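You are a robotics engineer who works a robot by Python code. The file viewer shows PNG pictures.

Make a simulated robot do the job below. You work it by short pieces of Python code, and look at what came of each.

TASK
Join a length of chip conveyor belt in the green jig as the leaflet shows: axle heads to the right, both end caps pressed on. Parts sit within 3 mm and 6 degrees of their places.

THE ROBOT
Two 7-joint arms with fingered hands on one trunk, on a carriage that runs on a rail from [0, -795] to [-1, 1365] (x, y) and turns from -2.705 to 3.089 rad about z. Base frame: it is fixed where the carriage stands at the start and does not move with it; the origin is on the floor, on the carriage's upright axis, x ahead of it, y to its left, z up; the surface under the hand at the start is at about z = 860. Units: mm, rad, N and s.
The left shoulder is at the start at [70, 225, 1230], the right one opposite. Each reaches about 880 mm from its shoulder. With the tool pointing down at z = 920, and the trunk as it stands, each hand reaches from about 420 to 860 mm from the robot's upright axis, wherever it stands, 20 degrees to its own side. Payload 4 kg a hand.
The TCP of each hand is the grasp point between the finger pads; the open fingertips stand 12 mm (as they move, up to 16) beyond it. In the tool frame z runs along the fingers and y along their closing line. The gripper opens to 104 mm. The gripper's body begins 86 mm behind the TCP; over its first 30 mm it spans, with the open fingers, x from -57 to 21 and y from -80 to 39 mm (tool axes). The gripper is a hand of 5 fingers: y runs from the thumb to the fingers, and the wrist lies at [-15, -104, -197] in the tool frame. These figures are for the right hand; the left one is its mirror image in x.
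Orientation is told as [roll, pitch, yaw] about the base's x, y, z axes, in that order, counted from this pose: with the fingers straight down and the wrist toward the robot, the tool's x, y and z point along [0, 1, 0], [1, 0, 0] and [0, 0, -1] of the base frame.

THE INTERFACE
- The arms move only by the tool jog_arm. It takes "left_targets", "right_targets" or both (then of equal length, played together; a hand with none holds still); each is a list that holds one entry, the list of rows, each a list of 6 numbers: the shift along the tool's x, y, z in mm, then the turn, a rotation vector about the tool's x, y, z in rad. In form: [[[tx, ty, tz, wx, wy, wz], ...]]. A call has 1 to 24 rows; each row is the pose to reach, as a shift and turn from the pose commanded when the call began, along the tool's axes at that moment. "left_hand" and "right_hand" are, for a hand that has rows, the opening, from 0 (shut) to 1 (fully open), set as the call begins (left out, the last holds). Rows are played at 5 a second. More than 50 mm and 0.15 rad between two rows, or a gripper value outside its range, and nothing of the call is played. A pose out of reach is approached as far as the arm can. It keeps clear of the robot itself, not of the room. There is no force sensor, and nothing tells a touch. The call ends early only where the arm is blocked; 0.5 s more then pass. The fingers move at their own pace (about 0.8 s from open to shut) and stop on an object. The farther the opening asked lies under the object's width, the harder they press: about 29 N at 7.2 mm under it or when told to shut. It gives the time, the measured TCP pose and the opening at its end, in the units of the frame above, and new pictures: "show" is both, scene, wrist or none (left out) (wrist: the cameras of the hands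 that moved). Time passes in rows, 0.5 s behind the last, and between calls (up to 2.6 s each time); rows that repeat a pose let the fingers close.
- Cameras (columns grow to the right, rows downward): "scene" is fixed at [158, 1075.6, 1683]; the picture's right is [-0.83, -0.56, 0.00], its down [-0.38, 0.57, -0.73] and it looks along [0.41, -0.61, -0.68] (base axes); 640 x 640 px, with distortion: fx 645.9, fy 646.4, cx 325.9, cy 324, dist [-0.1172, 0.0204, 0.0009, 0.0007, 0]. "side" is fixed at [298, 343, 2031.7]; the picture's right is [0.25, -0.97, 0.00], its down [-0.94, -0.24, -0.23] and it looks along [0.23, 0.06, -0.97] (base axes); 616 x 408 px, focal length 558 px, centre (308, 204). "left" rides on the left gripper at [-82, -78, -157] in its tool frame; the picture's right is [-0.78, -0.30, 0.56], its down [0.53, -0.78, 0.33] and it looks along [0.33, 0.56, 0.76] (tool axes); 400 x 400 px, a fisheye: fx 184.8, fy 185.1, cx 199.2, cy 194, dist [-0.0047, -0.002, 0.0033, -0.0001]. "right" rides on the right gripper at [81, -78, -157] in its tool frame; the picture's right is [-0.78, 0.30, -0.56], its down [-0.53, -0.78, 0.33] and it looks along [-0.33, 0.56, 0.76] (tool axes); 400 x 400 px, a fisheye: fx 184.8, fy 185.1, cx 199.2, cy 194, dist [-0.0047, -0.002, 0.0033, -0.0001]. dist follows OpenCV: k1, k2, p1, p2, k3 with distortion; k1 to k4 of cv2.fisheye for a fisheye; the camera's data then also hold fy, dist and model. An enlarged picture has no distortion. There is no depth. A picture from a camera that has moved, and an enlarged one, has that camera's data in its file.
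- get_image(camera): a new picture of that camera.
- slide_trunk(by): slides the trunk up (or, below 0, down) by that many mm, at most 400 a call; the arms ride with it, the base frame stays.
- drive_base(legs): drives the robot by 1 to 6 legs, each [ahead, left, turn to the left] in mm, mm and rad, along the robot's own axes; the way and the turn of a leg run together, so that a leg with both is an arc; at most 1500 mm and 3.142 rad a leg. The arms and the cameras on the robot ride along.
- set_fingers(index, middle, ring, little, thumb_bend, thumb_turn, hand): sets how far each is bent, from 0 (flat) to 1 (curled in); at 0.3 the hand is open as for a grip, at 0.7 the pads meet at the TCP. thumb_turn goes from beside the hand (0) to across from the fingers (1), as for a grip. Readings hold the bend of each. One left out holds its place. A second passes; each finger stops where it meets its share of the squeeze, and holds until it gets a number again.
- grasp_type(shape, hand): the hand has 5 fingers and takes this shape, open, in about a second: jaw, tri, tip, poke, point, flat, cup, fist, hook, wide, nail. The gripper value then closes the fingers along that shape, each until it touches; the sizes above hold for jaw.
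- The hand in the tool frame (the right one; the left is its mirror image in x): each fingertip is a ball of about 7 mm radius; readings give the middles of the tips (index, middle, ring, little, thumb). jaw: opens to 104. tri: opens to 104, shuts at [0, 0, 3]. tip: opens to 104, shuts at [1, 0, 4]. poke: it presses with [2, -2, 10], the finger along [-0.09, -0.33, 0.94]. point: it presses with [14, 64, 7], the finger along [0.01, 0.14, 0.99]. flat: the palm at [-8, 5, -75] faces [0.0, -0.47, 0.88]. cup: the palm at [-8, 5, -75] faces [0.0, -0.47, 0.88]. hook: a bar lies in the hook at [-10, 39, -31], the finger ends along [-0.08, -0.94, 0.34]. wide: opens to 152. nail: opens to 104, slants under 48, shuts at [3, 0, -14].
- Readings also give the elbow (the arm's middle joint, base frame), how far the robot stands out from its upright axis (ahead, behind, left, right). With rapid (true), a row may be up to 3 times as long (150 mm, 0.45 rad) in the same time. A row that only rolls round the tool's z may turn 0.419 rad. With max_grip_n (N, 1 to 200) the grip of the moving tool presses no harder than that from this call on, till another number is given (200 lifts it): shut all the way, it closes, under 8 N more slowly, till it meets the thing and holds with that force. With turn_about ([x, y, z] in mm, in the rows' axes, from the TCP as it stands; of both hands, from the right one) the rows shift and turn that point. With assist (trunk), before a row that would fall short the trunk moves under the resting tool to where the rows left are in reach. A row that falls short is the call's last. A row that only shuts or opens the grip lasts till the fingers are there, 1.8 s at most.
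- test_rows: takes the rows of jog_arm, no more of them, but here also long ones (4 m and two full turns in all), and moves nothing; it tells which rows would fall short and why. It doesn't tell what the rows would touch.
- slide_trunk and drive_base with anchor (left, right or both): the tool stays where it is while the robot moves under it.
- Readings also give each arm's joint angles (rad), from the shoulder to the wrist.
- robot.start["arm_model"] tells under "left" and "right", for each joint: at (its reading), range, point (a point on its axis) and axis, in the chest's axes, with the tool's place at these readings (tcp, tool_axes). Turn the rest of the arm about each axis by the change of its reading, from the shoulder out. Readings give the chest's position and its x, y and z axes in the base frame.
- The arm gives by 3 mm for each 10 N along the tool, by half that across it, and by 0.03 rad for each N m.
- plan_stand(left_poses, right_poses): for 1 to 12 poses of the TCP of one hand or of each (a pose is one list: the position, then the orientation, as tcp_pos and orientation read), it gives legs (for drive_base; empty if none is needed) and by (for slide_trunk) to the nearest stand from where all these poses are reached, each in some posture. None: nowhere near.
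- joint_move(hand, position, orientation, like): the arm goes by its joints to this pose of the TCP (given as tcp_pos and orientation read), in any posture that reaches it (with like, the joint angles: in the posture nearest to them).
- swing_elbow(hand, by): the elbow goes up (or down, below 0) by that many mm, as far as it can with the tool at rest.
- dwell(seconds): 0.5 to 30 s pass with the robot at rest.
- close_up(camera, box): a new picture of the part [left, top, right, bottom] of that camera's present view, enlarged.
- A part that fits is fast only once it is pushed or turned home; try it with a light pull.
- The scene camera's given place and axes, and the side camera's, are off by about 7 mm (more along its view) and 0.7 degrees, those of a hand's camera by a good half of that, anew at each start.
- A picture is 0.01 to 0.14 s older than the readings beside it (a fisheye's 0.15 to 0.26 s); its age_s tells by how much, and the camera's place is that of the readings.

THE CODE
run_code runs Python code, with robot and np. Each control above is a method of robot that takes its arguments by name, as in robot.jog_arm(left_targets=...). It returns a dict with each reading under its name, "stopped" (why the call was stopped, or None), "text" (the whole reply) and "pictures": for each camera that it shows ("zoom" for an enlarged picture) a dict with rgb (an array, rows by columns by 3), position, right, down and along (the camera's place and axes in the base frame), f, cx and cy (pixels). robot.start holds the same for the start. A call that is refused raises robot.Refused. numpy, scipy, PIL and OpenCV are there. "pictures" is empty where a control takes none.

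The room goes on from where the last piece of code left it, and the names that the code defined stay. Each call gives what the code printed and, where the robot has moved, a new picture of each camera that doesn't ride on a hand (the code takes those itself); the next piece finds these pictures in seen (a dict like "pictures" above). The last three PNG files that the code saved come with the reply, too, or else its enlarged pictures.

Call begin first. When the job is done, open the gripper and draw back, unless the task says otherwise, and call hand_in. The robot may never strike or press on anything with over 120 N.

Request:
begin()

```text
The code runs in /workdir/runs/start0.
clock: 0.0
left_tcp_pos: [387.7, 419.1, 1114.1]
left_orientation: [0.002, 0.001, -0.002]
left_finger_gap: 103.6
left_shape: jaw
left_bend: [0.3, 0.3, 0.3, 0.3, 0.3, 0.97]
left_fingertips: [[-5.6, 58.7, 1.9], [11.5, 58.5, 4.0], [27.9, 60.3, -0.2], [43.1, 57.9, -18.5], [0.4, -59.3, 2.6]]
left_joint angles: [-0.356, 1.215, 0.895, 2.292, 1.34, -1.593, 0.426]
left_elbow: [45.0, 548.4, 1128.2]
right_tcp_pos: [442.5, 88.5, 1194.8]
right_orientation: [0.0, -0.001, 0.0]
right_finger_gap: 103.5
right_shape: jaw
right_bend: [0.3, 0.3, 0.3, 0.3, 0.3, 0.97]
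right_fingertips: [[6.3, 57.4, 3.3], [-10.8, 58.3, 4.2], [-28.2, 60.1, 0.2], [-43.7, 56.4, -19.2], [-0.3, -59.6, 1.9]]
right_joint angles: [1.936, 0.105, -1.405, 1.838, -1.81, 1.772, -1.457]
right_elbow: [387.9, -240.6, 1353.1]
trunk travel left (down, up): [-725.0, 215.0]
robot x, y, heading: [-2.4, -2.0, 0.0]
stands out: [519.0, 228.0, 1585.0, 1015.0]
chest position: [-0.4, -0.5, 1230.0]
chest axes: [[1.0, 0.0, 0.0], [0.0, 1.0, 0.0], [0.0, 0.0, 1.0]]
at 0 s; pictures: scene, side
```

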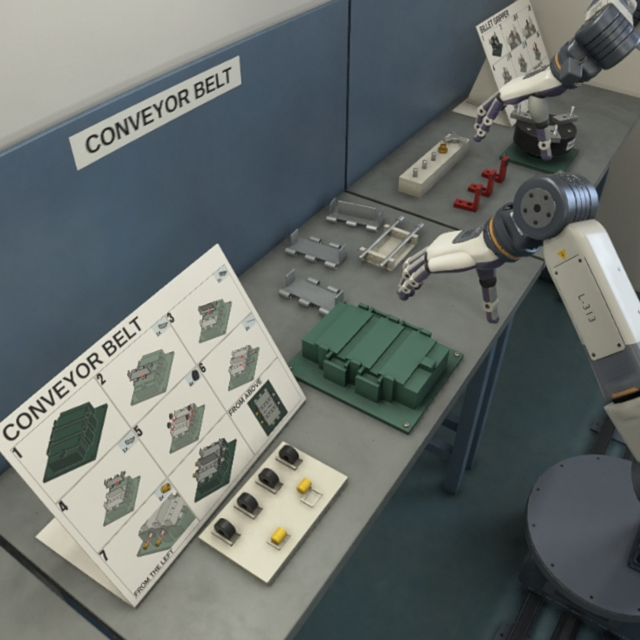

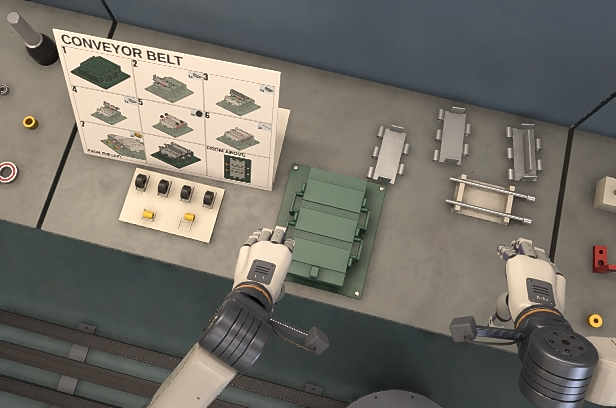

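```python
from PIL import Image
import os
print(robot.start.keys())
print(robot.start['arm_model'])
def save(p,name):
    Image.fromarray(np.asarray(p['rgb']).astype(np.uint8)).save(name)
r=robot.close_up(camera='side',box=[50,25,290,195]); print(r['text']); save(r['pictures']['zoom'],'a.png')
r=robot.close_up(camera='scene',box=[0,240,320,610]); save(r['pictures']['zoom'],'b.png')
print({k:(v if k!='rgb' else v.shape) for k,v in r['pictures']['zoom'].items()})
```

```text
dict_keys(['stopped', 'text', 'clock', 'left_tcp_pos', 'left_orientation', 'left_finger_gap', 'left_shape', 'left_bend', 'left_fingertips', 'left_joint angles', 'left_elbow', 'right_tcp_pos', 'right_orientation', 'right_finger_gap', 'right_shape', 'right_bend', 'right_fingertips', 'right_joint angles', 'right_elbow', 'trunk travel left (down, up)', 'robot x, y, heading', 'stands out', 'chest position', 'chest axes', 'pictures', 'arm_model'])
{'left': {'at': [-0.3564, 1.2144, 0.89466, 2.29179, 1.33971, -1.59418, 0.42656], 'range': [[-1.15192, 2.96706], [-0.40143, 2.56563], [-2.56563, 2.56563], [0.03491, 2.51327], [-2.86234, 2.86234], [-2.00713, 2.00713], [-3.00197, 3.00197]], 'point': [[70.0, 155.0, 0.0], [70.0, 225.0, 0.0], [57.5, 320.6, -33.4], [45.4, 549.1, -101.8], [127.6, 524.3, -42.6], [282.7, 434.2, 80.7], [315.8, 434.2, 36.8]], 'axis': [[0.0, -1.0, 0.0], [0.9372, 0.0, -0.3488], [0.1217, -0.9372, 0.327], [0.5264, -0.2183, -0.8217], [-0.7124, 0.4142, -0.5665], [-0.3312, -0.9101, -0.2489], [-0.6019, 0.0006, 0.7986]], 'slides': [False, False, False, False, False, False, False], 'tcp': [387.1, 419.1, -116.6], 'tool_axes': [[0.0009, 1.0, -0.0001], [1.0, -0.0009, 0.0001], [0.0001, -0.0001, -1.0]]}, 'right': {'at': [1.93505, 0.10472, -1.40429, 1.83713, -1.80991, 1.77064, -1.45665], 'range': [[-1.15192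, 2.96706], [-0.40143, 2.56563], [-2.56563, 2.56563], [0.03491, 2.51327], [-2.86234, 2.86234], [-2.00713, 2.00713], [-3.00197, 3.00197]], 'point': [[70.0, -155.0, 0.0], [70.0, -225.0, 0.0], [164.7, -235.7, 36.1], [386.7, -240.9, 124.3], [383.4, -138.1, 141.5], [338.1, 73.8, 161.4], [371.2, 73.8, 117.5]], 'axis': [[0.0, -1.0, 0.0], [0.3563, 0.0, -0.9344], [0.9292, -0.1046, 0.3543], [-0.3676, -0.1647, 0.9153], [-0.2085, 0.9737, 0.0915], [-0.7935, -0.1137, -0.5979], [0.6018, 0.0, -0.7987]], 'slides': [False, False, False, False, False, False, False], 'tcp': [442.5, 88.8, -35.8], 'tool_axes': [[0.0002, 1.0, 0.0002], [1.0, -0.0002, -0.0001], [-0.0001, 0.0002, -1.0]]}}
2.40 times; it has an f, cx and cy of its own
{'position': array([ 158. , 1075.6, 1683. ]), 'right': array([-0.8318, -0.5551,  0.    ]), 'down': array([-0.379 ,  0.568 , -0.7306]), 'along': array([ 0.4055, -0.6077, -0.6828]), 'f': 1063.5, 'cx': 577.0, 'cy': 143.2, 'age_s': 0.055, 'rgb': (640, 640, 3)}
at 0 s; pictures: a.png, b.png
```

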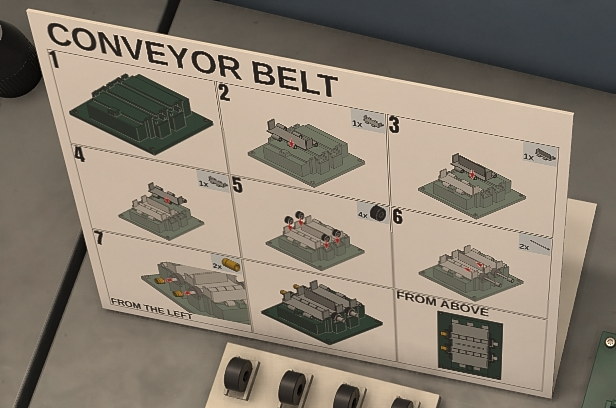

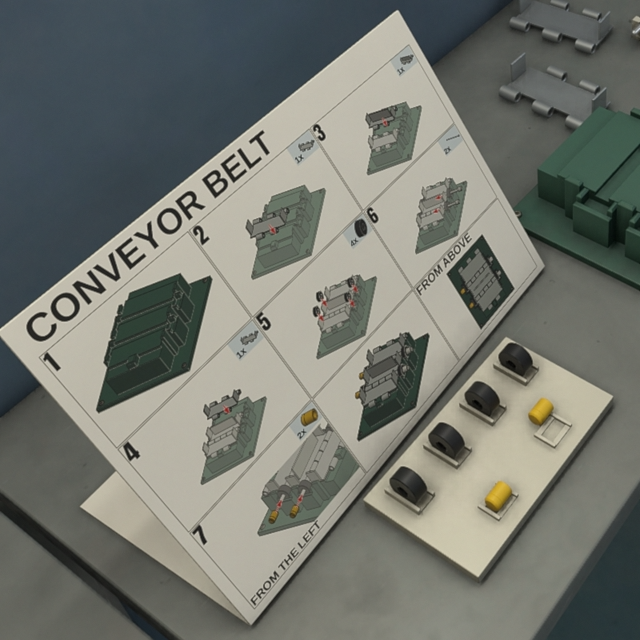

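```python
def zoom(cam,box,name=None):
    r=robot.close_up(camera=cam,box=[int(b) for b in box]); p=r['pictures']['zoom']
    if name: save(p,name)
    return p
def grid(ps,name,cols=2):
    ims=[np.asarray(p['rgb'] if isinstance(p,dict) else p).astype(np.uint8) for p in ps]
    h=max(i.shape[0] for i in ims); w=max(i.shape[1] for i in ims)
    rows=(len(ims)+cols-1)//cols
    G=np.zeros((rows*h,cols*w,3),np.uint8)
    for k,i in enumerate(ims):
        G[(k//cols)*h:(k//cols)*h+i.shape[0],(k%cols)*w:(k%cols)*w+i.shape[1]]=i
    Image.fromarray(G).save(name)
ps=[zoom('side',b) for b in [[60,42,145,98],[130,55,215,111],[198,66,283,122],[68,82,153,138]]]
grid(ps,'a.png')
ps=[zoom('side',b) for b in [[132,92,217,148],[198,102,283,158],[72,115,157,171],[135,124,220,180]]]
grid(ps,'b.png')
ps=[zoom('side',b) for b in [[200,138,280,191]]]
grid(ps,'c.png',1)
```

```text
at 0 s; pictures: a.png, b.png, c.png
```

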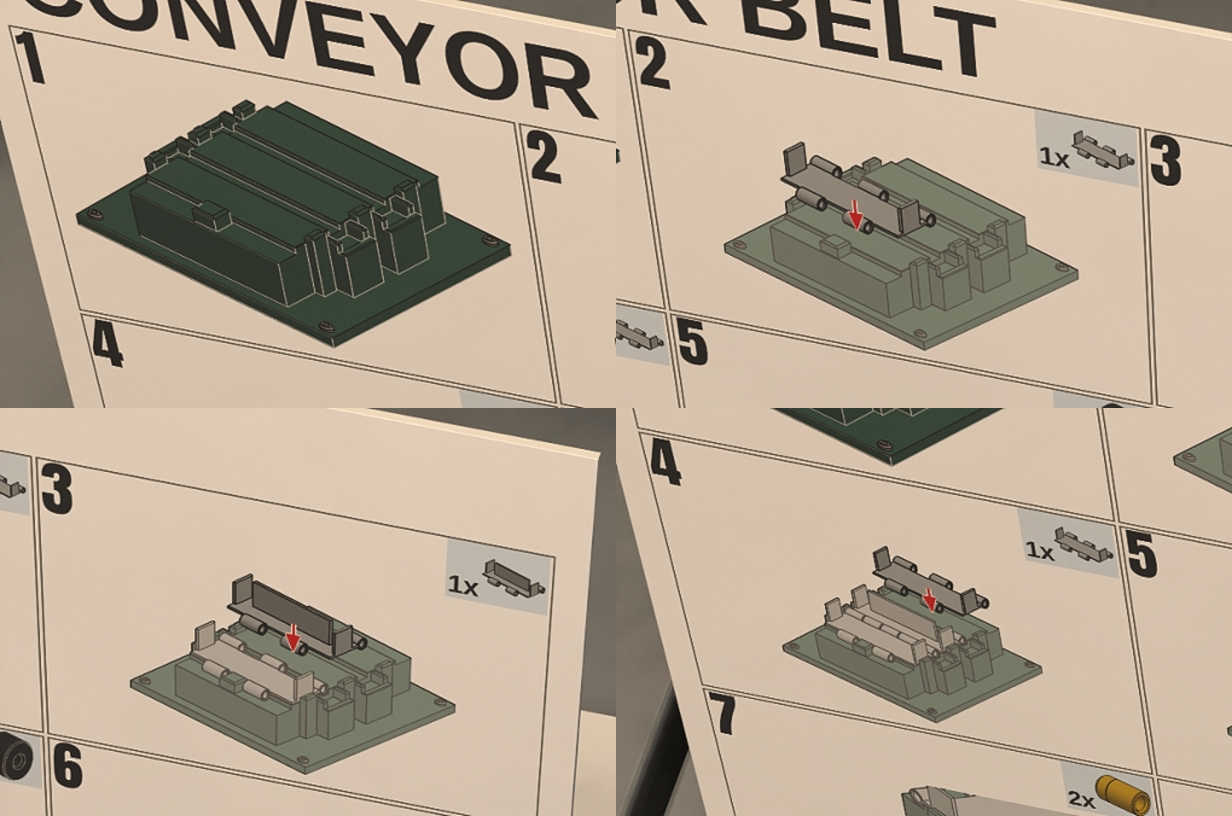

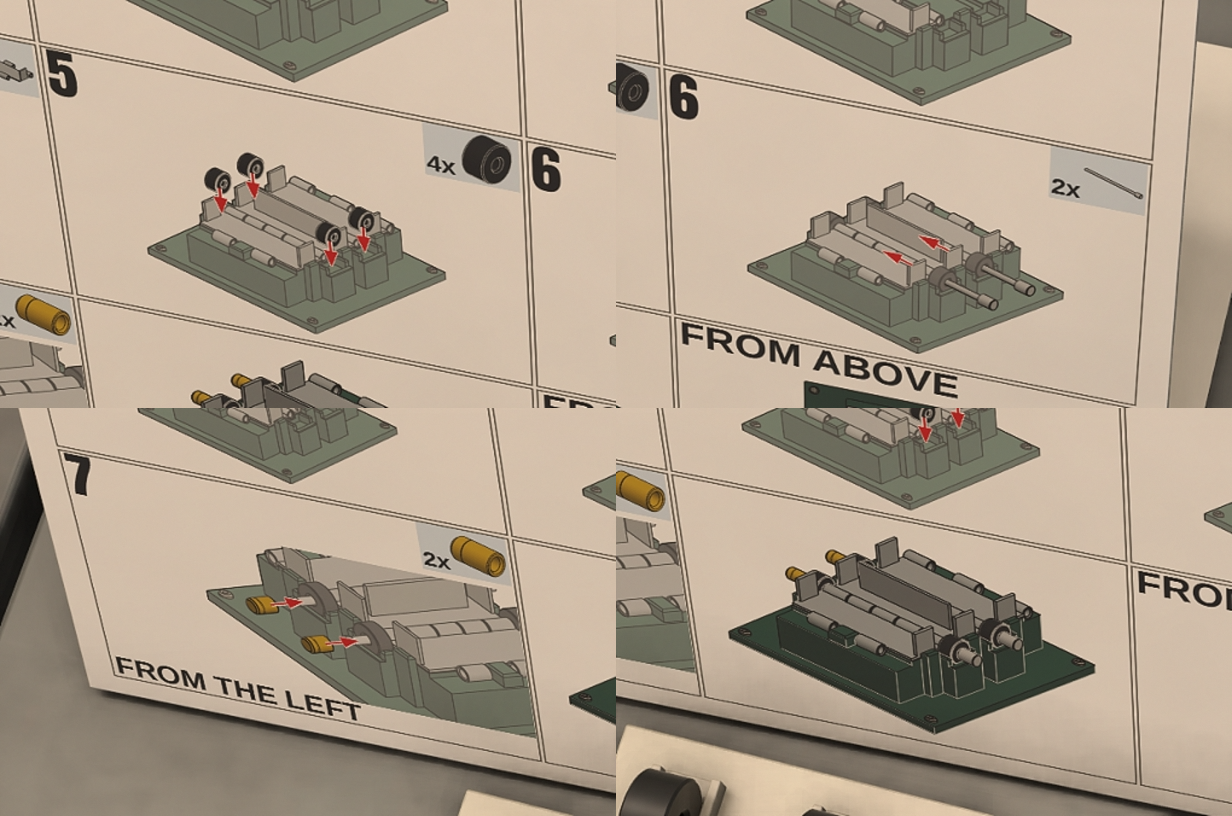

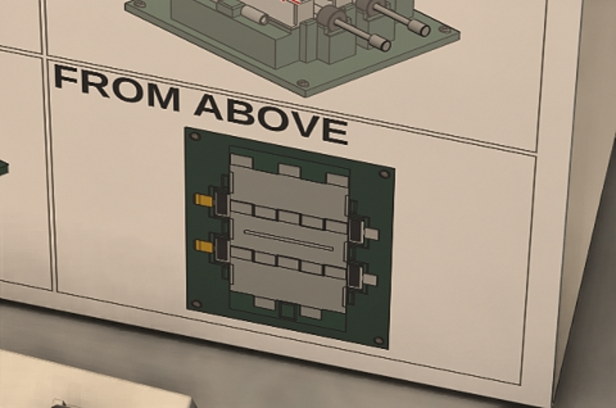

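```python
ps=[zoom('side',b) for b in [[240,155,430,281],[360,95,560,228],[110,160,240,246],[435,160,545,233]]]
grid(ps,'a.png')
ps=[zoom('scene',b) for b in [[285,275,470,460],[265,180,435,350],[190,430,360,600],[335,195,435,295]]]
grid(ps,'b.png')
grid([robot.get_image(camera='left')['pictures']['left'],robot.get_image(camera='right')['pictures']['right']],'c.png')
```

```text
at 0 s; pictures: a.png, b.png, c.png
```

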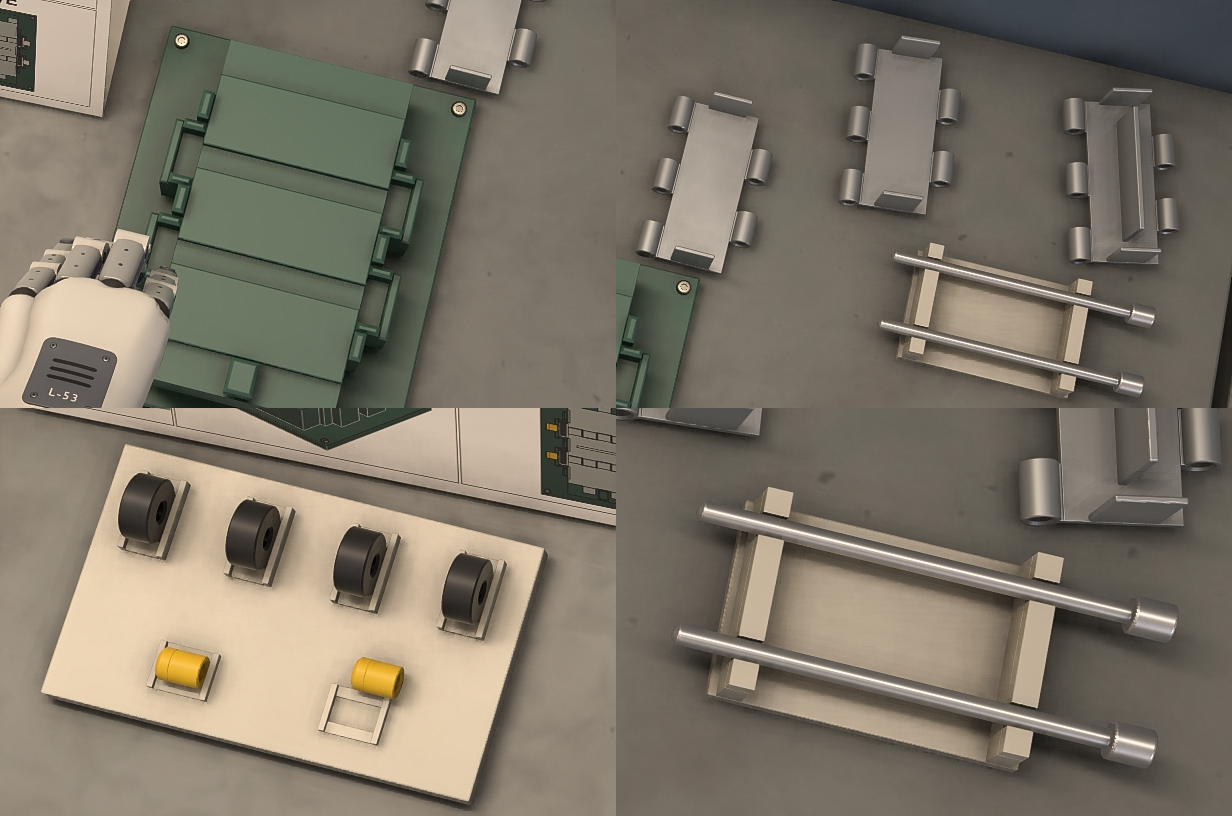

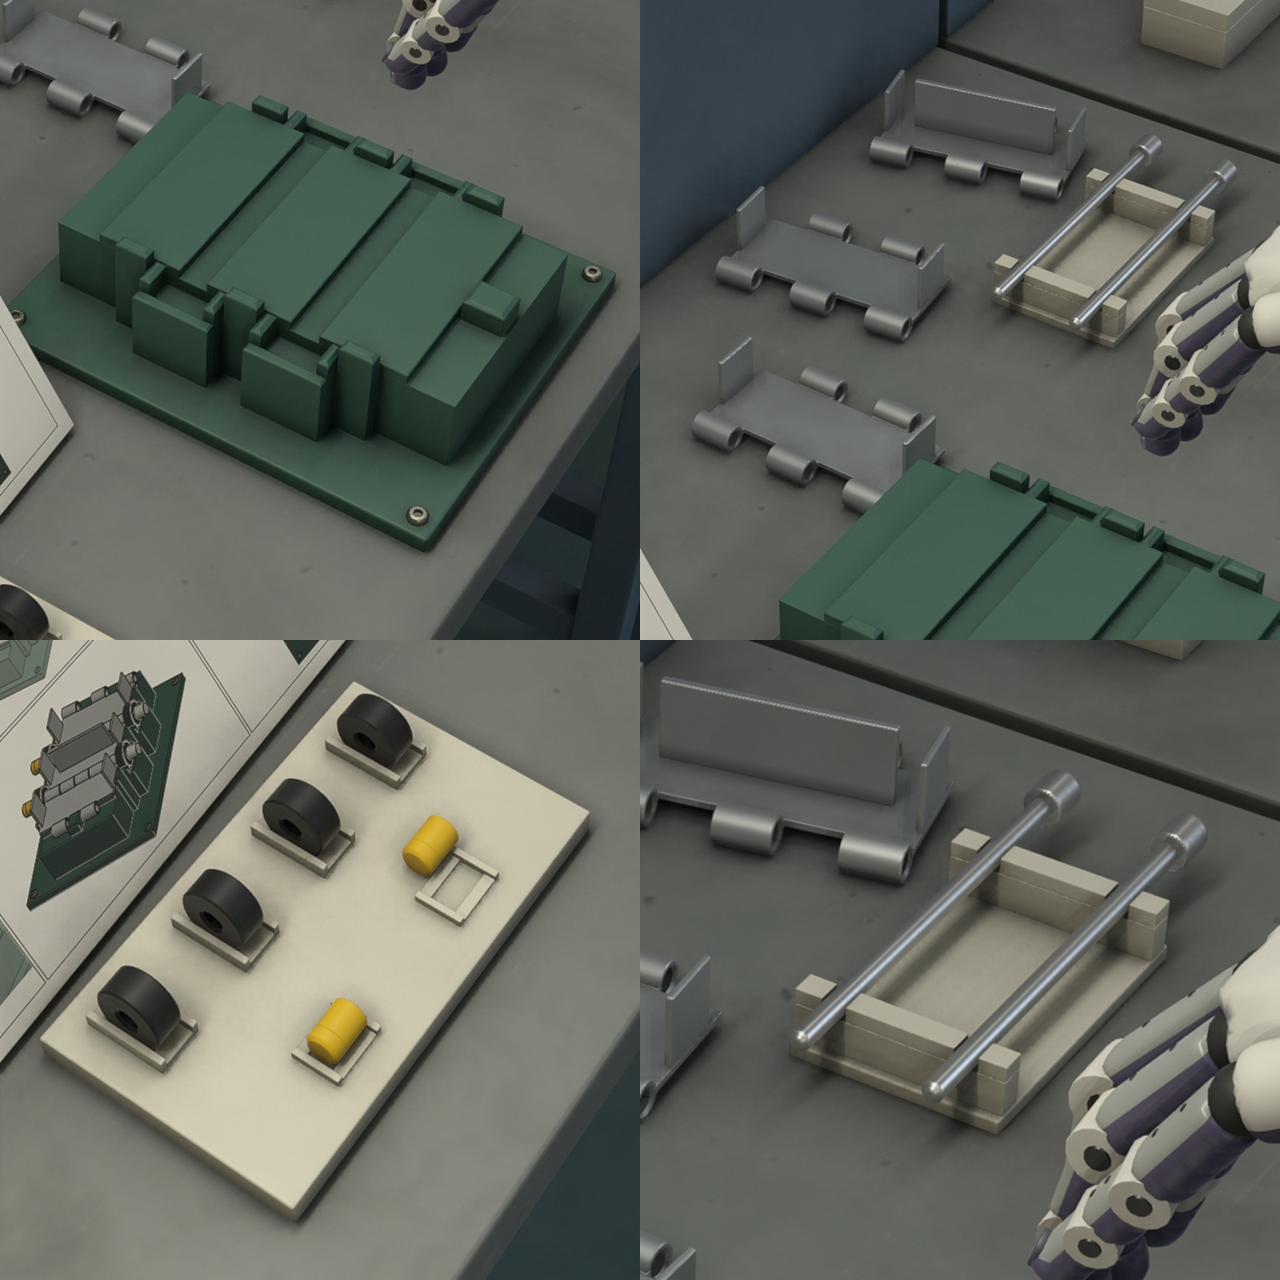

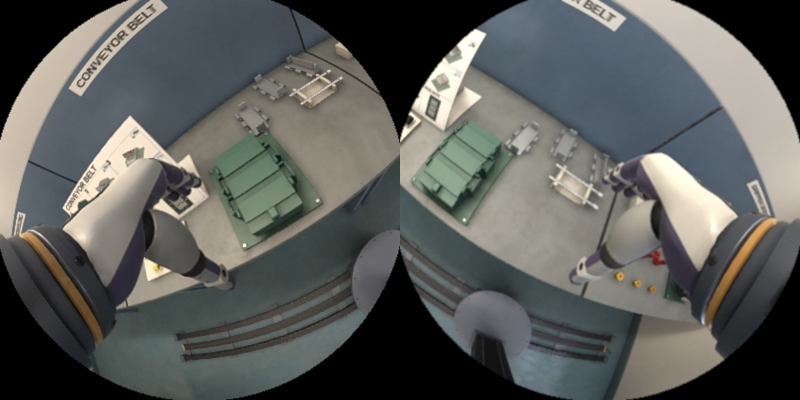

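```python
import cv2, time
from scipy.spatial.transform import Rotation as Rot
from scipy.optimize import least_squares
np.set_printoptions(precision=2,suppress=True,linewidth=160)
for c in ['scene','side','left']:
    p=robot.get_image(camera=c)['pictures'][c]
    print({k:(v if k!='rgb' else v.shape) for k,v in p.items()})
r=robot.close_up(camera='left',box=[200,120,330,250]);print(r.keys()); p=r['pictures']['zoom'];print({k:(v if k!='rgb' else v.shape) for k,v in p.items()})
save(p,'c.png')
def camR(p): return np.array([p['right'],p['down'],p['along']],float).T
def ray(p,u,v):
    d=camR(p)@np.array([(u-p['cx'])/p['f'],(v-p['cy'])/p['f'],1.0]); return np.array(p['position'],float),d/np.linalg.norm(d)
def onz(p,u,v,z):
    o,d=ray(p,u,v); return o+d*(z-o[2])/d[2]
def tri(obs):
    A=np.zeros((3,3));b=np.zeros(3);rs=[]
    for p,u,v in obs:
        o,d=ray(p,u,v);M=np.eye(3)-np.outer(d,d);A+=M;b+=M@o;rs.append((o,M))
    X=np.linalg.solve(A,b); return X,[round(float(np.linalg.norm(M@(X-o))),2) for o,M in rs]
sj=zoom('side',[240,155,430,281]); cj=zoom('scene',[285,275,470,460])
print(tri([(sj,181,40),(cj,18,317)]),tri([(sj,459,109)  ,(cj,18,317)]))
print(onz(sj,181,40,870),onz(sj,459,109,870),onz(cj,18,317,870),onz(cj,418,515,870),onz(cj,591,273,870))
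```

```text
{'position': array([ 158. , 1075.6, 1683. ]), 'right': array([-0.83, -0.56,  0.  ]), 'down': array([-0.38,  0.57, -0.73]), 'along': array([ 0.41, -0.61, -0.68]), 'f': 645.9, 'cx': 325.9, 'cy': 324.0, 'fy': 646.4, 'dist': array([-0.12,  0.02,  0.  ,  0.  ,  0.  ]), 'model': 'radial', 'age_s': 0.055, 'rgb': (640, 640, 3)}
{'position': array([ 298. ,  343. , 2031.7]), 'right': array([ 0.25, -0.97,  0.  ]), 'down': array([-0.94, -0.24, -0.23]), 'along': array([ 0.23,  0.06, -0.97]), 'f': 557.9, 'cx': 308.0, 'cy': 204.0, 'age_s': 0.065, 'rgb': (408, 616, 3)}
{'position': array([ 309.4,  337.6, 1270. ]), 'right': array([-0.3 , -0.77, -0.56]), 'down': array([-0.78,  0.54, -0.33]), 'along': array([ 0.56,  0.34, -0.76]), 'f': 184.8, 'cx': 199.2, 'cy': 194.0, 'fy': 185.1, 'dist': array([-0., -0.,  0., -0.]), 'model': 'fisheye', 'age_s': 0.204, 'rgb': (400, 400, 3)}
dict_keys(['stopped', 'text', '2.35 times; it has an f, cx and cy of its own', 'pictures'])
{'position': array([ 309.4,  337.6, 1270. ]), 'right': array([-0.3 , -0.77, -0.56]), 'down': array([-0.78,  0.54, -0.33]), 'along': array([ 0.56,  0.34, -0.76]), 'f': 434.8, 'cx': -1.9, 'cy': 230.1, 'age_s': 0.204, 'rgb': (400, 400, 3)}
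(array([646.59, 460.51, 847.92]), [1.68, 1.68]) (array([758.89, 262.19, 588.92]), [35.72, 35.72])
[641.73 458.88 870.  ] [641.4 267.4 870. ] [631.91 476.63 870.  ] [405.14 475.24 870.  ] [405.94 288.79 870.  ]
at 0 s; pictures: c.png
```

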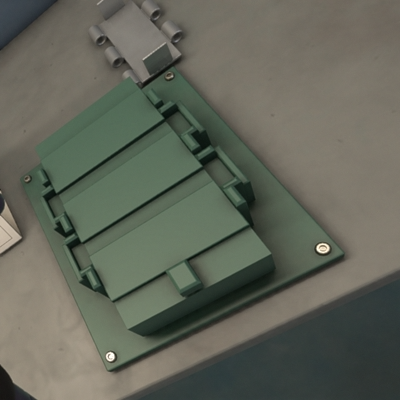

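```python
R0=np.array([[0,1,0],[1,0,0],[0,0,-1]],float).T
def Rrpy(o): return Rot.from_euler('xyz',o).as_matrix()@R0
def rpy(R): return Rot.from_matrix(R@R0.T).as_euler('xyz')
def Rd(roll=0,pitch=0,yaw=0): return Rrpy(np.radians([roll,pitch,yaw]))
S={'last':robot.start}
def meas(h,r=None):
    r=r or S['last']; return np.array(r[h+'_tcp_pos'],float),Rrpy(r[h+'_orientation'])
CMD={h:meas(h) for h in ['left','right']}
def upd(r,resync=()):
    S['last']=r
    for h in resync: CMD[h]=meas(h)
    if r.get('stopped'): print('STOPPED:',r['stopped'])
    return r
def st(h):
    r=S['last'];p,R=meas(h)
    print(h,'pos',p,'rpy',np.degrees(rpy(R)),'err',p-CMD[h][0],np.degrees(Rot.from_matrix(R@CMD[h][1].T).as_rotvec()),'gap',r[h+'_finger_gap'])
def rel(h,p,R):
    p0,Rc=CMD[h]
    return list(map(float,np.r_[Rc.T@(np.array(p,float)-p0),Rot.from_matrix(Rc.T@R).as_rotvec()]))
def interp(a,b,step,rstep,n=None):
    rv=Rot.from_matrix(a[1].T@b[1]).as_rotvec()
    if n is None: n=max(1,int(np.ceil(np.linalg.norm(b[0]-a[0])/step-1e-6)),int(np.ceil(np.linalg.norm(rv)/rstep-1e-6)))
    return [(a[0]+(b[0]-a[0])*k/n,a[1]@Rot.from_rotvec(rv*k/n).as_matrix()) for k in range(1,n+1)]
def play(h,poses,grip=None,**kw):
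    for i in range(0,len(poses),24):
        ch=poses[i:i+24]
        a={h+'_targets':[[rel(h,*q) for q in ch]]}
        if grip is not None and i==0: a[h+'_hand']=float(grip)
        r=robot.jog_arm(**a,**kw); upd(r)
        CMD[h]=ch[-1]
        if r.get('stopped') or np.linalg.norm(meas(h)[0]-ch[-1][0])>12:
            print(r['text']); CMD[h]=meas(h); return False
    return True
def move(h,p=None,R=None,d=None,step=35,rstep=0.11,grip=None,hold=0,quiet=False,**kw):
    p=CMD[h][0] if p is None else np.array(p,float)
    if d is not None: p=p+np.array(d,float)
    R=CMD[h][1] if R is None else R
    ps=interp(CMD[h],(p,R),step,rstep); ps+= [ps[-1]]*hold
    ok=play(h,ps,grip,**kw)
    if not quiet: st(h)
    return ok
def test(h,wps):
    r=robot.test_rows(**{h+'_targets':[[rel(h,np.array(p,float),R) for p,R in wps]]}); print(r['text']); return r
r=upd(robot.drive_base(legs=[[0,330,0]]),['left','right']); print(r['text'])
```

```text
clock: 2.4
left_tcp_pos: [388.2, 755.8, 1113.8]
left_orientation: [0.004, 0.001, -0.004]
left_finger_gap: 103.6
left_shape: jaw
left_bend: [0.3, 0.3, 0.3, 0.3, 0.3, 0.97]
left_fingertips: [[-5.6, 58.7, 1.9], [11.5, 58.5, 4.0], [27.9, 60.3, -0.2], [43.1, 57.9, -18.5], [0.4, -59.3, 2.6]]
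left_joint angles: [-0.356, 1.215, 0.895, 2.292, 1.34, -1.593, 0.426]
left_elbow: [46.5, 891.4, 1127.8]
right_tcp_pos: [442.1, 426.5, 1193.8]
right_orientation: [0.001, -0.001, -0.001]
right_finger_gap: 103.5
right_shape: jaw
right_bend: [0.3, 0.3, 0.3, 0.3, 0.3, 0.97]
right_fingertips: [[6.3, 57.4, 3.3], [-10.8, 58.3, 4.2], [-28.2, 60.1, 0.2], [-43.7, 56.4, -19.2], [-0.3, -59.6, 1.9]]
right_joint angles: [1.936, 0.105, -1.405, 1.838, -1.81, 1.772, -1.457]
right_elbow: [385.2, 98.7, 1353.5]
trunk travel left (down, up): [-725.0, 215.0]
robot x, y, heading: [-0.6, 338.2, -0.004]
stands out: [519.0, 228.0, 1246.0, 1355.0]
chest position: [-0.3, 337.6, 1230.0]
chest axes: [[1.0, -0.0016, 0.0], [0.0016, 1.0, 0.0021], [0.0, -0.0021, 1.0]]
at 2 s; pictures: scene, side
```

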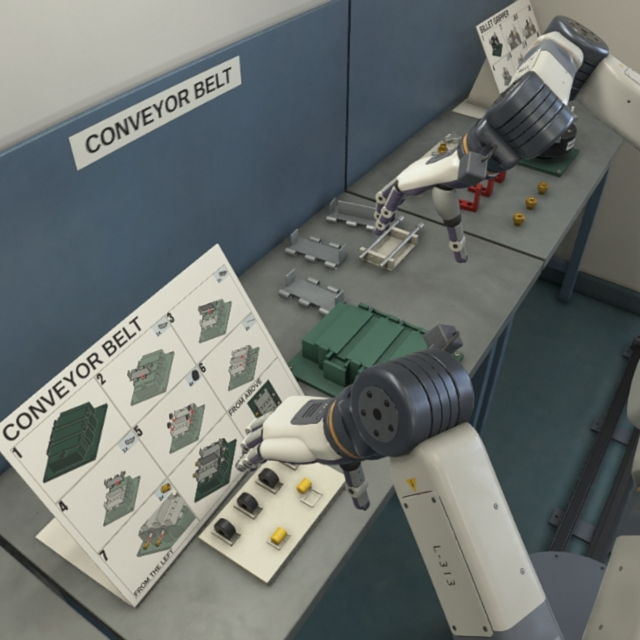

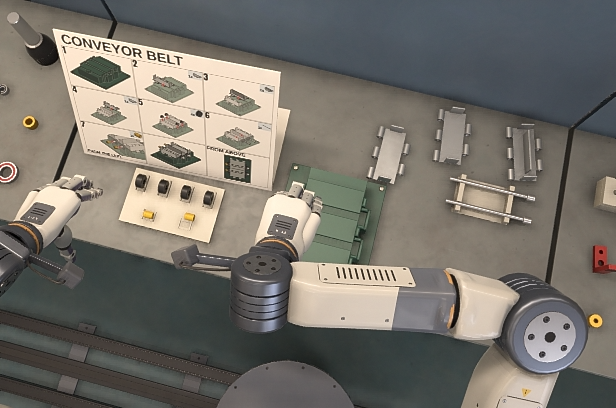

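```python
CORR={c:np.zeros(6) for c in ['scene','side','left','right']}
NAT={c:robot.get_image(camera=c)['pictures'][c] for c in CORR}
def ortho(M):
    U,_,V=np.linalg.svd(M); return U@V
MOUNT={}
for h in ['left','right']:
    p,R=meas(h); MOUNT[h]=(R.T@(NAT[h]['position']-p),R.T@ortho(camR(NAT[h]))); print(MOUNT[h])
def campose(p,corr=None):
    c=CORR[p['cam']] if corr is None else corr
    R=ortho(camR(p)); return np.array(p['position'],float)+R@c[:3],R@Rot.from_rotvec(c[3:]).as_matrix()
def proj(p,X,corr=None):
    o,R=campose(p,corr); x=(np.asarray(X,float)-o)@R
    return np.stack([p['cx']+p['f']*x[...,0]/x[...,2],p['cy']+p['f']*x[...,1]/x[...,2]],-1)
def ray(p,u,v):
    o,R=campose(p); d=R@np.array([(u-p['cx'])/p['f'],(v-p['cy'])/p['f'],1.0]); return o,d/np.linalg.norm(d)
def nowpose(cam,hp=None):
    c=CORR[cam]
    if cam in MOUNT:
        p,R=hp or meas(cam); o=p+R@MOUNT[cam][0]; Rc=R@MOUNT[cam][1]
    else: o=NAT[cam]['position'];Rc=ortho(camR(NAT[cam]))
    return o+Rc@c[:3],Rc@Rot.from_rotvec(c[3:]).as_matrix()
def natproj(cam,X,hp=None):
    o,R=nowpose(cam,hp); x=(np.asarray(X,float)-o)@R; n=NAT[cam]
    a=x[:2]/x[2]; r=np.linalg.norm(a)
    if cam in MOUNT:
        t=np.arctan2(np.linalg.norm(x[:2]),x[2]);k=n['dist']; a=x[:2]/np.linalg.norm(x[:2])*t*(1+k[0]*t**2+k[1]*t**4+k[2]*t**6+k[3]*t**8)
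    elif cam=='scene':
        k=n['dist']; a=a*(1+k[0]*r*r+k[1]*r**4)
    return np.array([n['cx'],n['cy']])+n['f']*a,np.linalg.norm(x)
def look(cam,X,size=60,name=None,minzoom=6.0):
    uv,dist=natproj(cam,X); H,W=NAT[cam]['rgb'].shape[:2]
    hh=max(size*NAT[cam]['f']/dist,H/minzoom)/2; hh=min(hh,H/2-1); hw=hh*W/H
    u=np.clip(uv[0],hw,W-hw);v=np.clip(uv[1],hh,H-hh)
    p=zoom(cam,np.round([u-hw,v-hh,u+hw,v+hh]),name); p['cam']=cam
    p['hands']={h:meas(h) for h in ['left','right']}
    return p
move('right',[450,130,1120],Rd(0,0,30))
SCR=np.array([[640,462,870],[640,272,870],[410,462,870],[410,272,870]],float)
ps=[look(c,X,60) for c in ['side','scene','right','left'] for X in SCR]
grid([cv2.resize(p['rgb'],(400,int(400*p['rgb'].shape[0]/p['rgb'].shape[1]))) for p in ps],'a.png',4)
```

```text
(array([ -81.59,  -77.93, -156.15]), array([[-0.78,  0.53,  0.33],
       [-0.3 , -0.78,  0.56],
       [ 0.56,  0.33,  0.76]]))
(array([  80.98,  -76.52, -159.  ]), array([[-0.78, -0.53, -0.34],
       [ 0.29, -0.78,  0.56],
       [-0.56,  0.33,  0.76]]))
right pos [ 449.2  129.5 1120.6] rpy [ 0.23 -0.23 29.74] err [-0.8 -0.5  0.6] [ 0.31 -0.08 -0.26] gap 103.5
at 5 s; pictures: scene, side, a.png
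```

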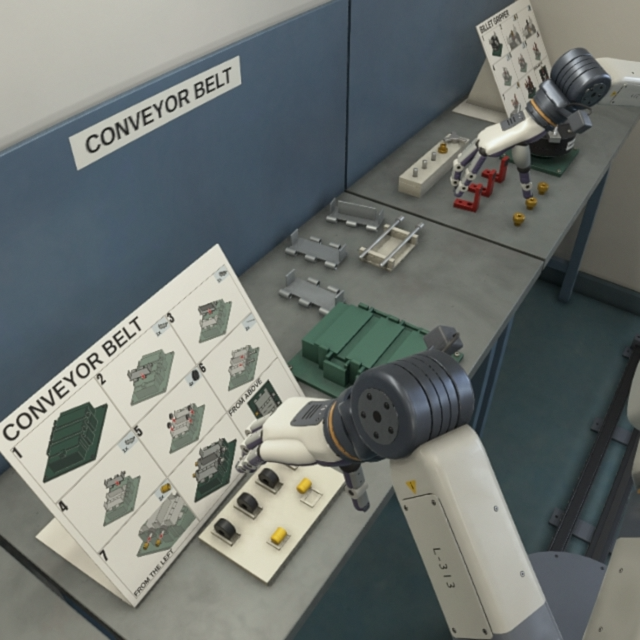

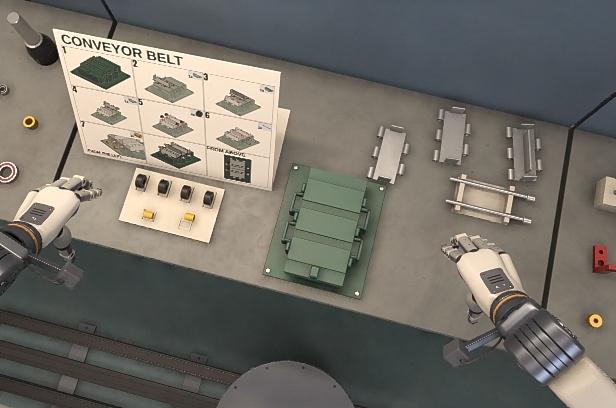

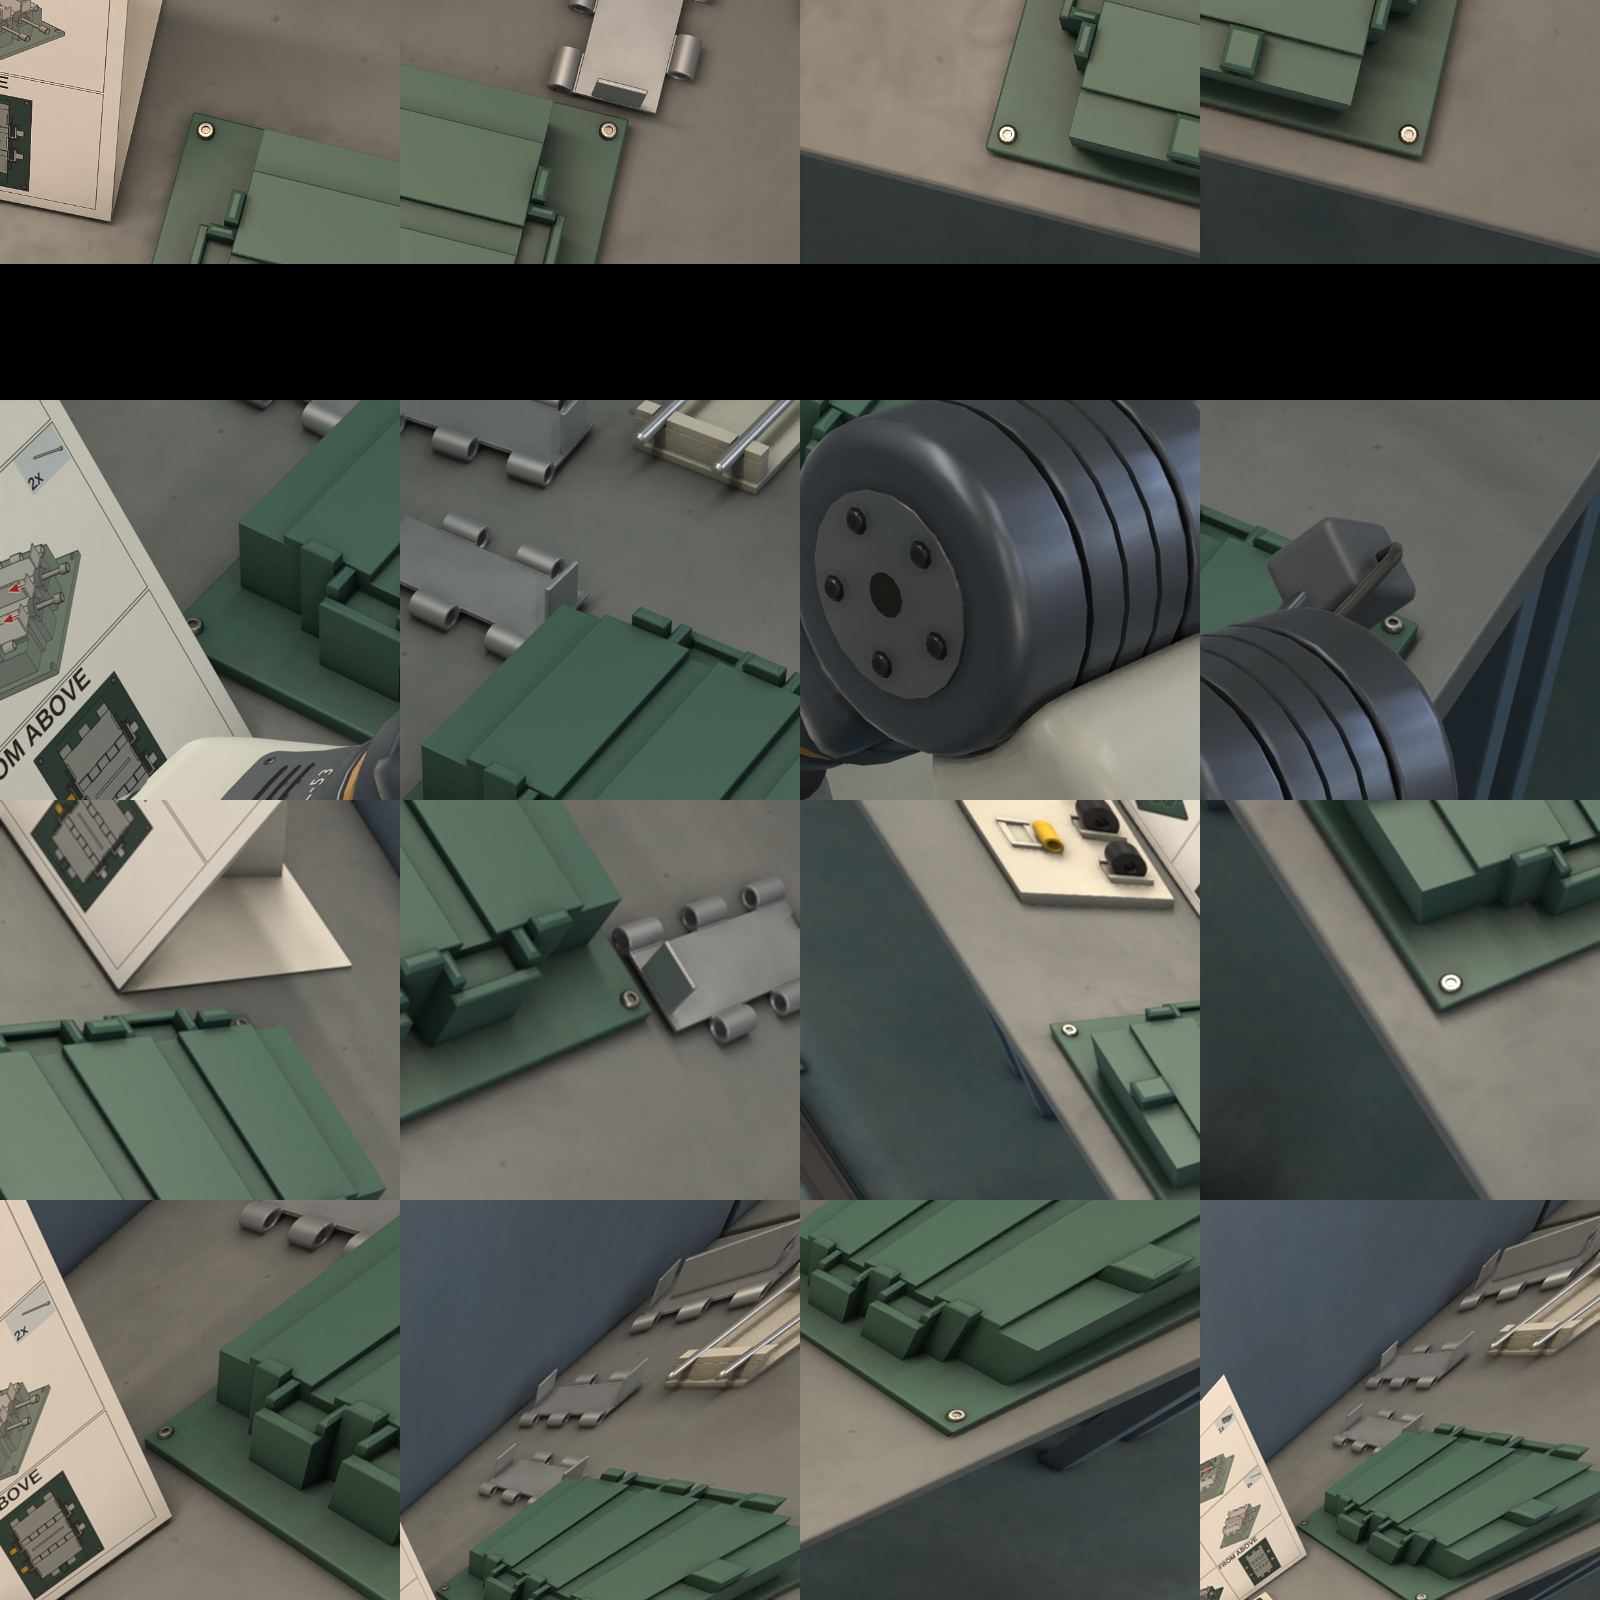

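```python
CAL=[]
JC=np.array([525,367,900.])
def calshot(h,extra=()):
    g={'h':h,'hp':meas(h),'cmd':CMD[h],'r':S['last'],'ims':[]}
    for X in [[585,420,890],[585,314,890],[465,420,890],[465,314,890]]:
        g['ims'].append(look(h,X,170))
    g['all']=look(h,JC,380)
    for X in extra: g['ims'].append(look(h,X,170))
    p,R=meas(h);q=g['all']; print('mount',R.T@(q['position']-p),np.degrees(Rot.from_matrix(MOUNT[h][1].T@R.T@ortho(camR(q))).as_rotvec()))
    CAL.append(g); return g
SIDE0=[look('side',X,60) for X in [[585,420,890],[585,314,890],[465,420,890],[465,314,890]]]
gs=[]
for p,R in [([520,220,1050],Rd(0,0,0)),([560,230,1040],Rd(0,0,40)),([600,270,1050],Rd(0,0,80)),([560,300,1080],Rd(-15,15,50)),([480,240,1040],Rd(15,-10,10)),([560,280,1060],Rd(0,20,-15))]:
    move('right',p,R); gs.append(calshot('right'))
grid([g['all'] for g in gs],'a.png',3)
print(S['last']['right_orientation'],S['last']['right_joint angles'])
```

```text
right pos [ 518.1  217.1 1050.8] rpy [-0.   -0.17 -0.23] err [-1.9 -2.9  0.8] [-0.   -0.17 -0.23] gap 103.6
mount [  84.29  -78.17 -156.44] [ 0.11 -0.08 -0.16]
right pos [ 561.2  230.9 1039.5] rpy [-0.29 -0.06 39.88] err [ 1.2  0.9 -0.5] [-0.18 -0.23 -0.12] gap 103.6
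mount [  79.49  -76.75 -160.38] [ 0.07 -0.25 -0.12]
clock: 9.3
left_tcp_pos: [388.4, 757.5, 1114.6]
left_orientation: [0.002, 0.001, -0.002]
left_finger_gap: 103.6
left_shape: jaw
left_bend: [0.3, 0.3, 0.3, 0.3, 0.3, 0.97]
left_fingertips: [[-5.6, 58.7, 1.9], [11.5, 58.5, 4.0], [27.9, 60.3, -0.2], [43.1, 57.9, -18.5], [0.4, -59.3, 2.6]]
left_joint angles: [-0.365, 1.199, 0.885, 2.299, 1.321, -1.585, 0.421]
left_elbow: [44.1, 885.5, 1128.3]
right_tcp_pos: [573.2, 241.1, 1044.4]
right_orientation: [-0.002, 0.0, 0.889]
right_finger_gap: 103.6
right_shape: jaw
right_bend: [0.3, 0.3, 0.3, 0.3, 0.3, 0.97]
right_fingertips: [[6.3, 57.4, 3.3], [-10.8, 58.3, 4.2], [-28.2, 60.1, 0.2], [-43.7, 56.4, -19.2], [-0.3, -59.6, 1.9]]
right_joint angles: [1.66, 0.764, -1.679, 1.77, -1.604, 0.871, -3.0]
right_elbow: [329.0, -104.3, 1258.5]
right hand out of reach, approached as far as the arm can: row 3 (row 3: joint 7 at its end (1 is at the shoulder); short by 9.0 mm and 0.105 rad)
right joints allow a turn about the tool's z of: [6.283, 0.0]
trunk travel left (down, up): [-732.0, 208.0]
robot x, y, heading: [-0.6, 338.1, -0.004]
stands out: [652.0, 228.0, 1246.0, 1355.0]
chest position: [1.1, 340.2, 1237.8]
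chest axes: [[1.0, -0.0016, -0.0003], [0.0016, 1.0, 0.0003], [0.0003, -0.0003, 1.0]]
right pos [ 573.2  241.1 1044.4] rpy [-0.11  0.   50.94] err [0. 0. 0.] [0. 0. 0.] gap 103.6
mount [  81.65  -77.21 -157.86] [ 0.07 -0.21 -0.17]
right pos [ 559.5  302.8 1079. ] rpy [-15.13  15.18  50.25] err [-0.5  2.8 -1. ] [-0.22  0.02  0.28] gap 103.6
mount [  78.84  -79.46 -156.76] [ 0.22  0.   -0.17]
right pos [ 478.6  241.1 1039.2] rpy [15.24 -9.74 10.37] err [-1.4  1.1 -0.8] [0.19 0.3  0.41] gap 103.6
mount [  83.09  -75.87 -158.8 ] [-0.03 -0.04 -0.19]
right pos [ 559.2  280.2 1058.2] rpy [ -0.17  20.23 -14.95] err [-0.8  0.2 -1.8] [-0.1   0.26  0.1 ] gap 103.6
mount [  81.71  -77.77 -158.62] [ 0.1  -0.12 -0.12]
[-0.003, 0.353, -0.261] [1.752, 0.438, -1.674, 1.616, -1.698, 1.497, -1.703]
at 15 s; pictures: scene, side, a.png
```

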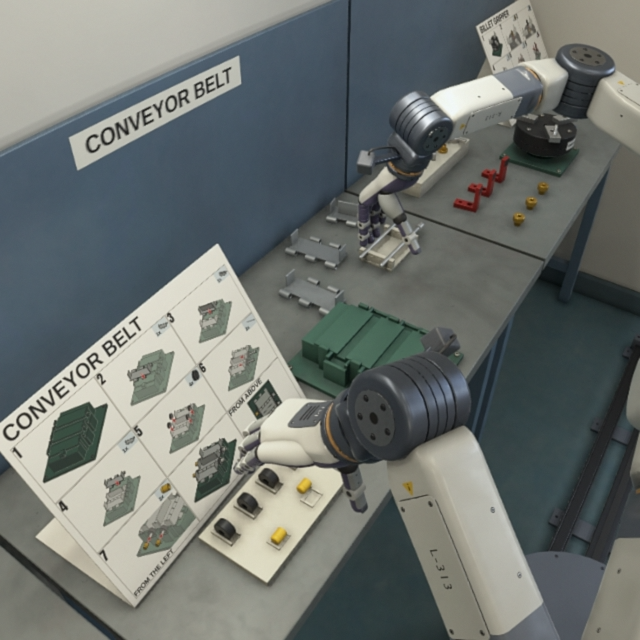

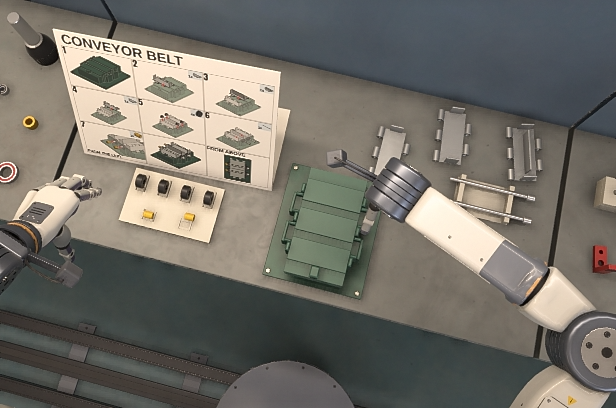

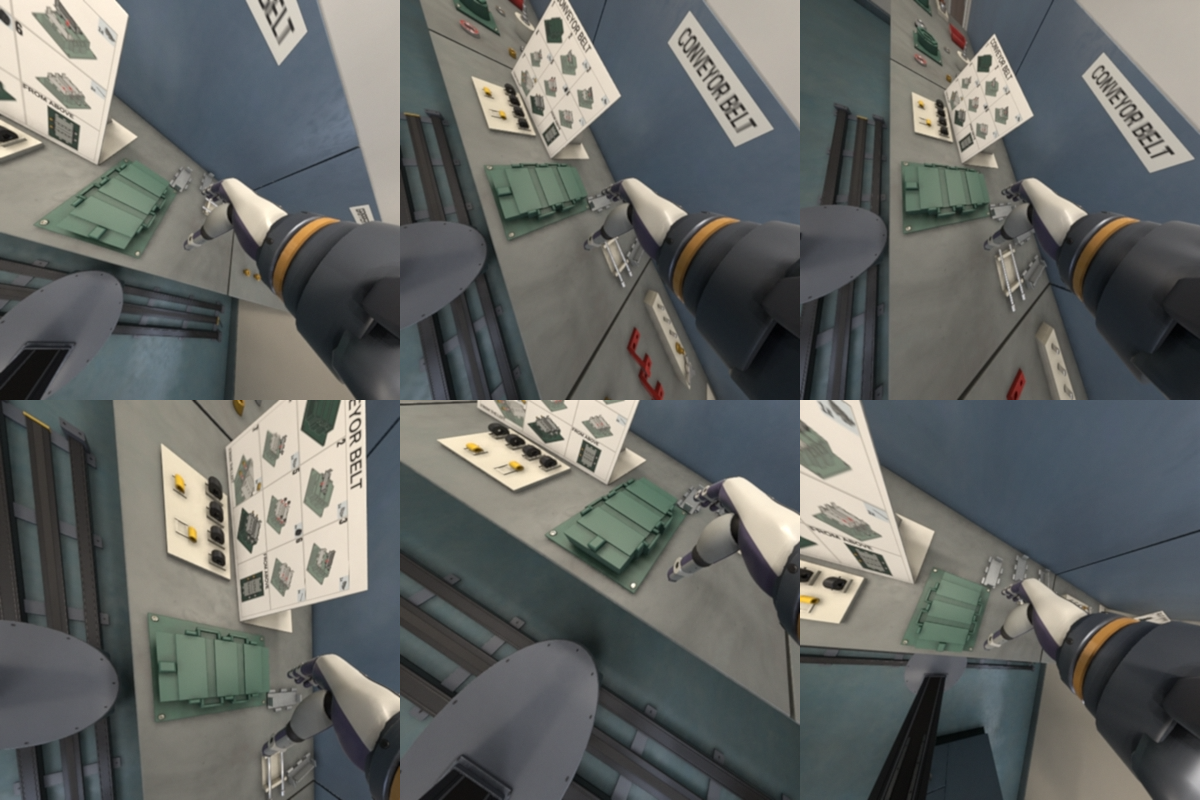

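```python
for g in CAL:
    p,R=g['cmd'];q=g['all']; print('mount vs cmd',R.T@(q['position']-p),np.degrees(Rot.from_matrix(MOUNT['right'][1].T@R.T@ortho(camR(q))).as_rotvec()), [i['position'] for i in g['ims'][:2]],[i['f'] for i in g['ims']])
grid([i for g in CAL[:4] for i in g['ims']],'a.png',4)
```

```text
mount vs cmd [  81.7  -80.2 -157. ] [0.11 0.09 0.07] [array([ 439.8,  301.7, 1207. ]), array([ 439.8,  301.7, 1207. ])] [425.1, 618.5, 163.8, 372.1]
mount vs cmd [  80.37  -75.24 -159.4 ] [-0.04  0.05 -0.16] [array([ 450.7,  243.2, 1199.4]), array([ 450.7,  243.2, 1199.4])] [650.9, 696.5, 370.9, 387.3]
mount vs cmd [  81.65  -77.21 -157.86] [ 0.07 -0.21 -0.17] [array([ 460.9,  232.8, 1202.1]), array([ 460.9,  232.8, 1202.1])] [710.6, 697.3, 427.6, 411.9]
mount vs cmd [  81.21  -77.51 -156.74] [ 0.23 -0.   -0.52] [array([ 442.4,  345. , 1226. ]), array([ 442.4,  345. , 1226. ])] [713.1, 745.2, 414.2, 461.2]
mount vs cmd [  83.    -76.62 -158.79] [-0.05 -0.56 -0.36] [array([ 369. ,  260.1, 1198.9]), array([ 369. ,  260.1, 1198.9])] [746.1, 812.1, 471.8, 529.1]
mount vs cmd [  82.15  -77.37 -156.69] [-0.1  -0.11 -0.34] [array([ 562.8,  364.3, 1233.7]), array([ 562.8,  364.3, 1233.7])] [511.0, 714.8, 401.9, 590.9]
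at 15 s; pictures: a.png
```

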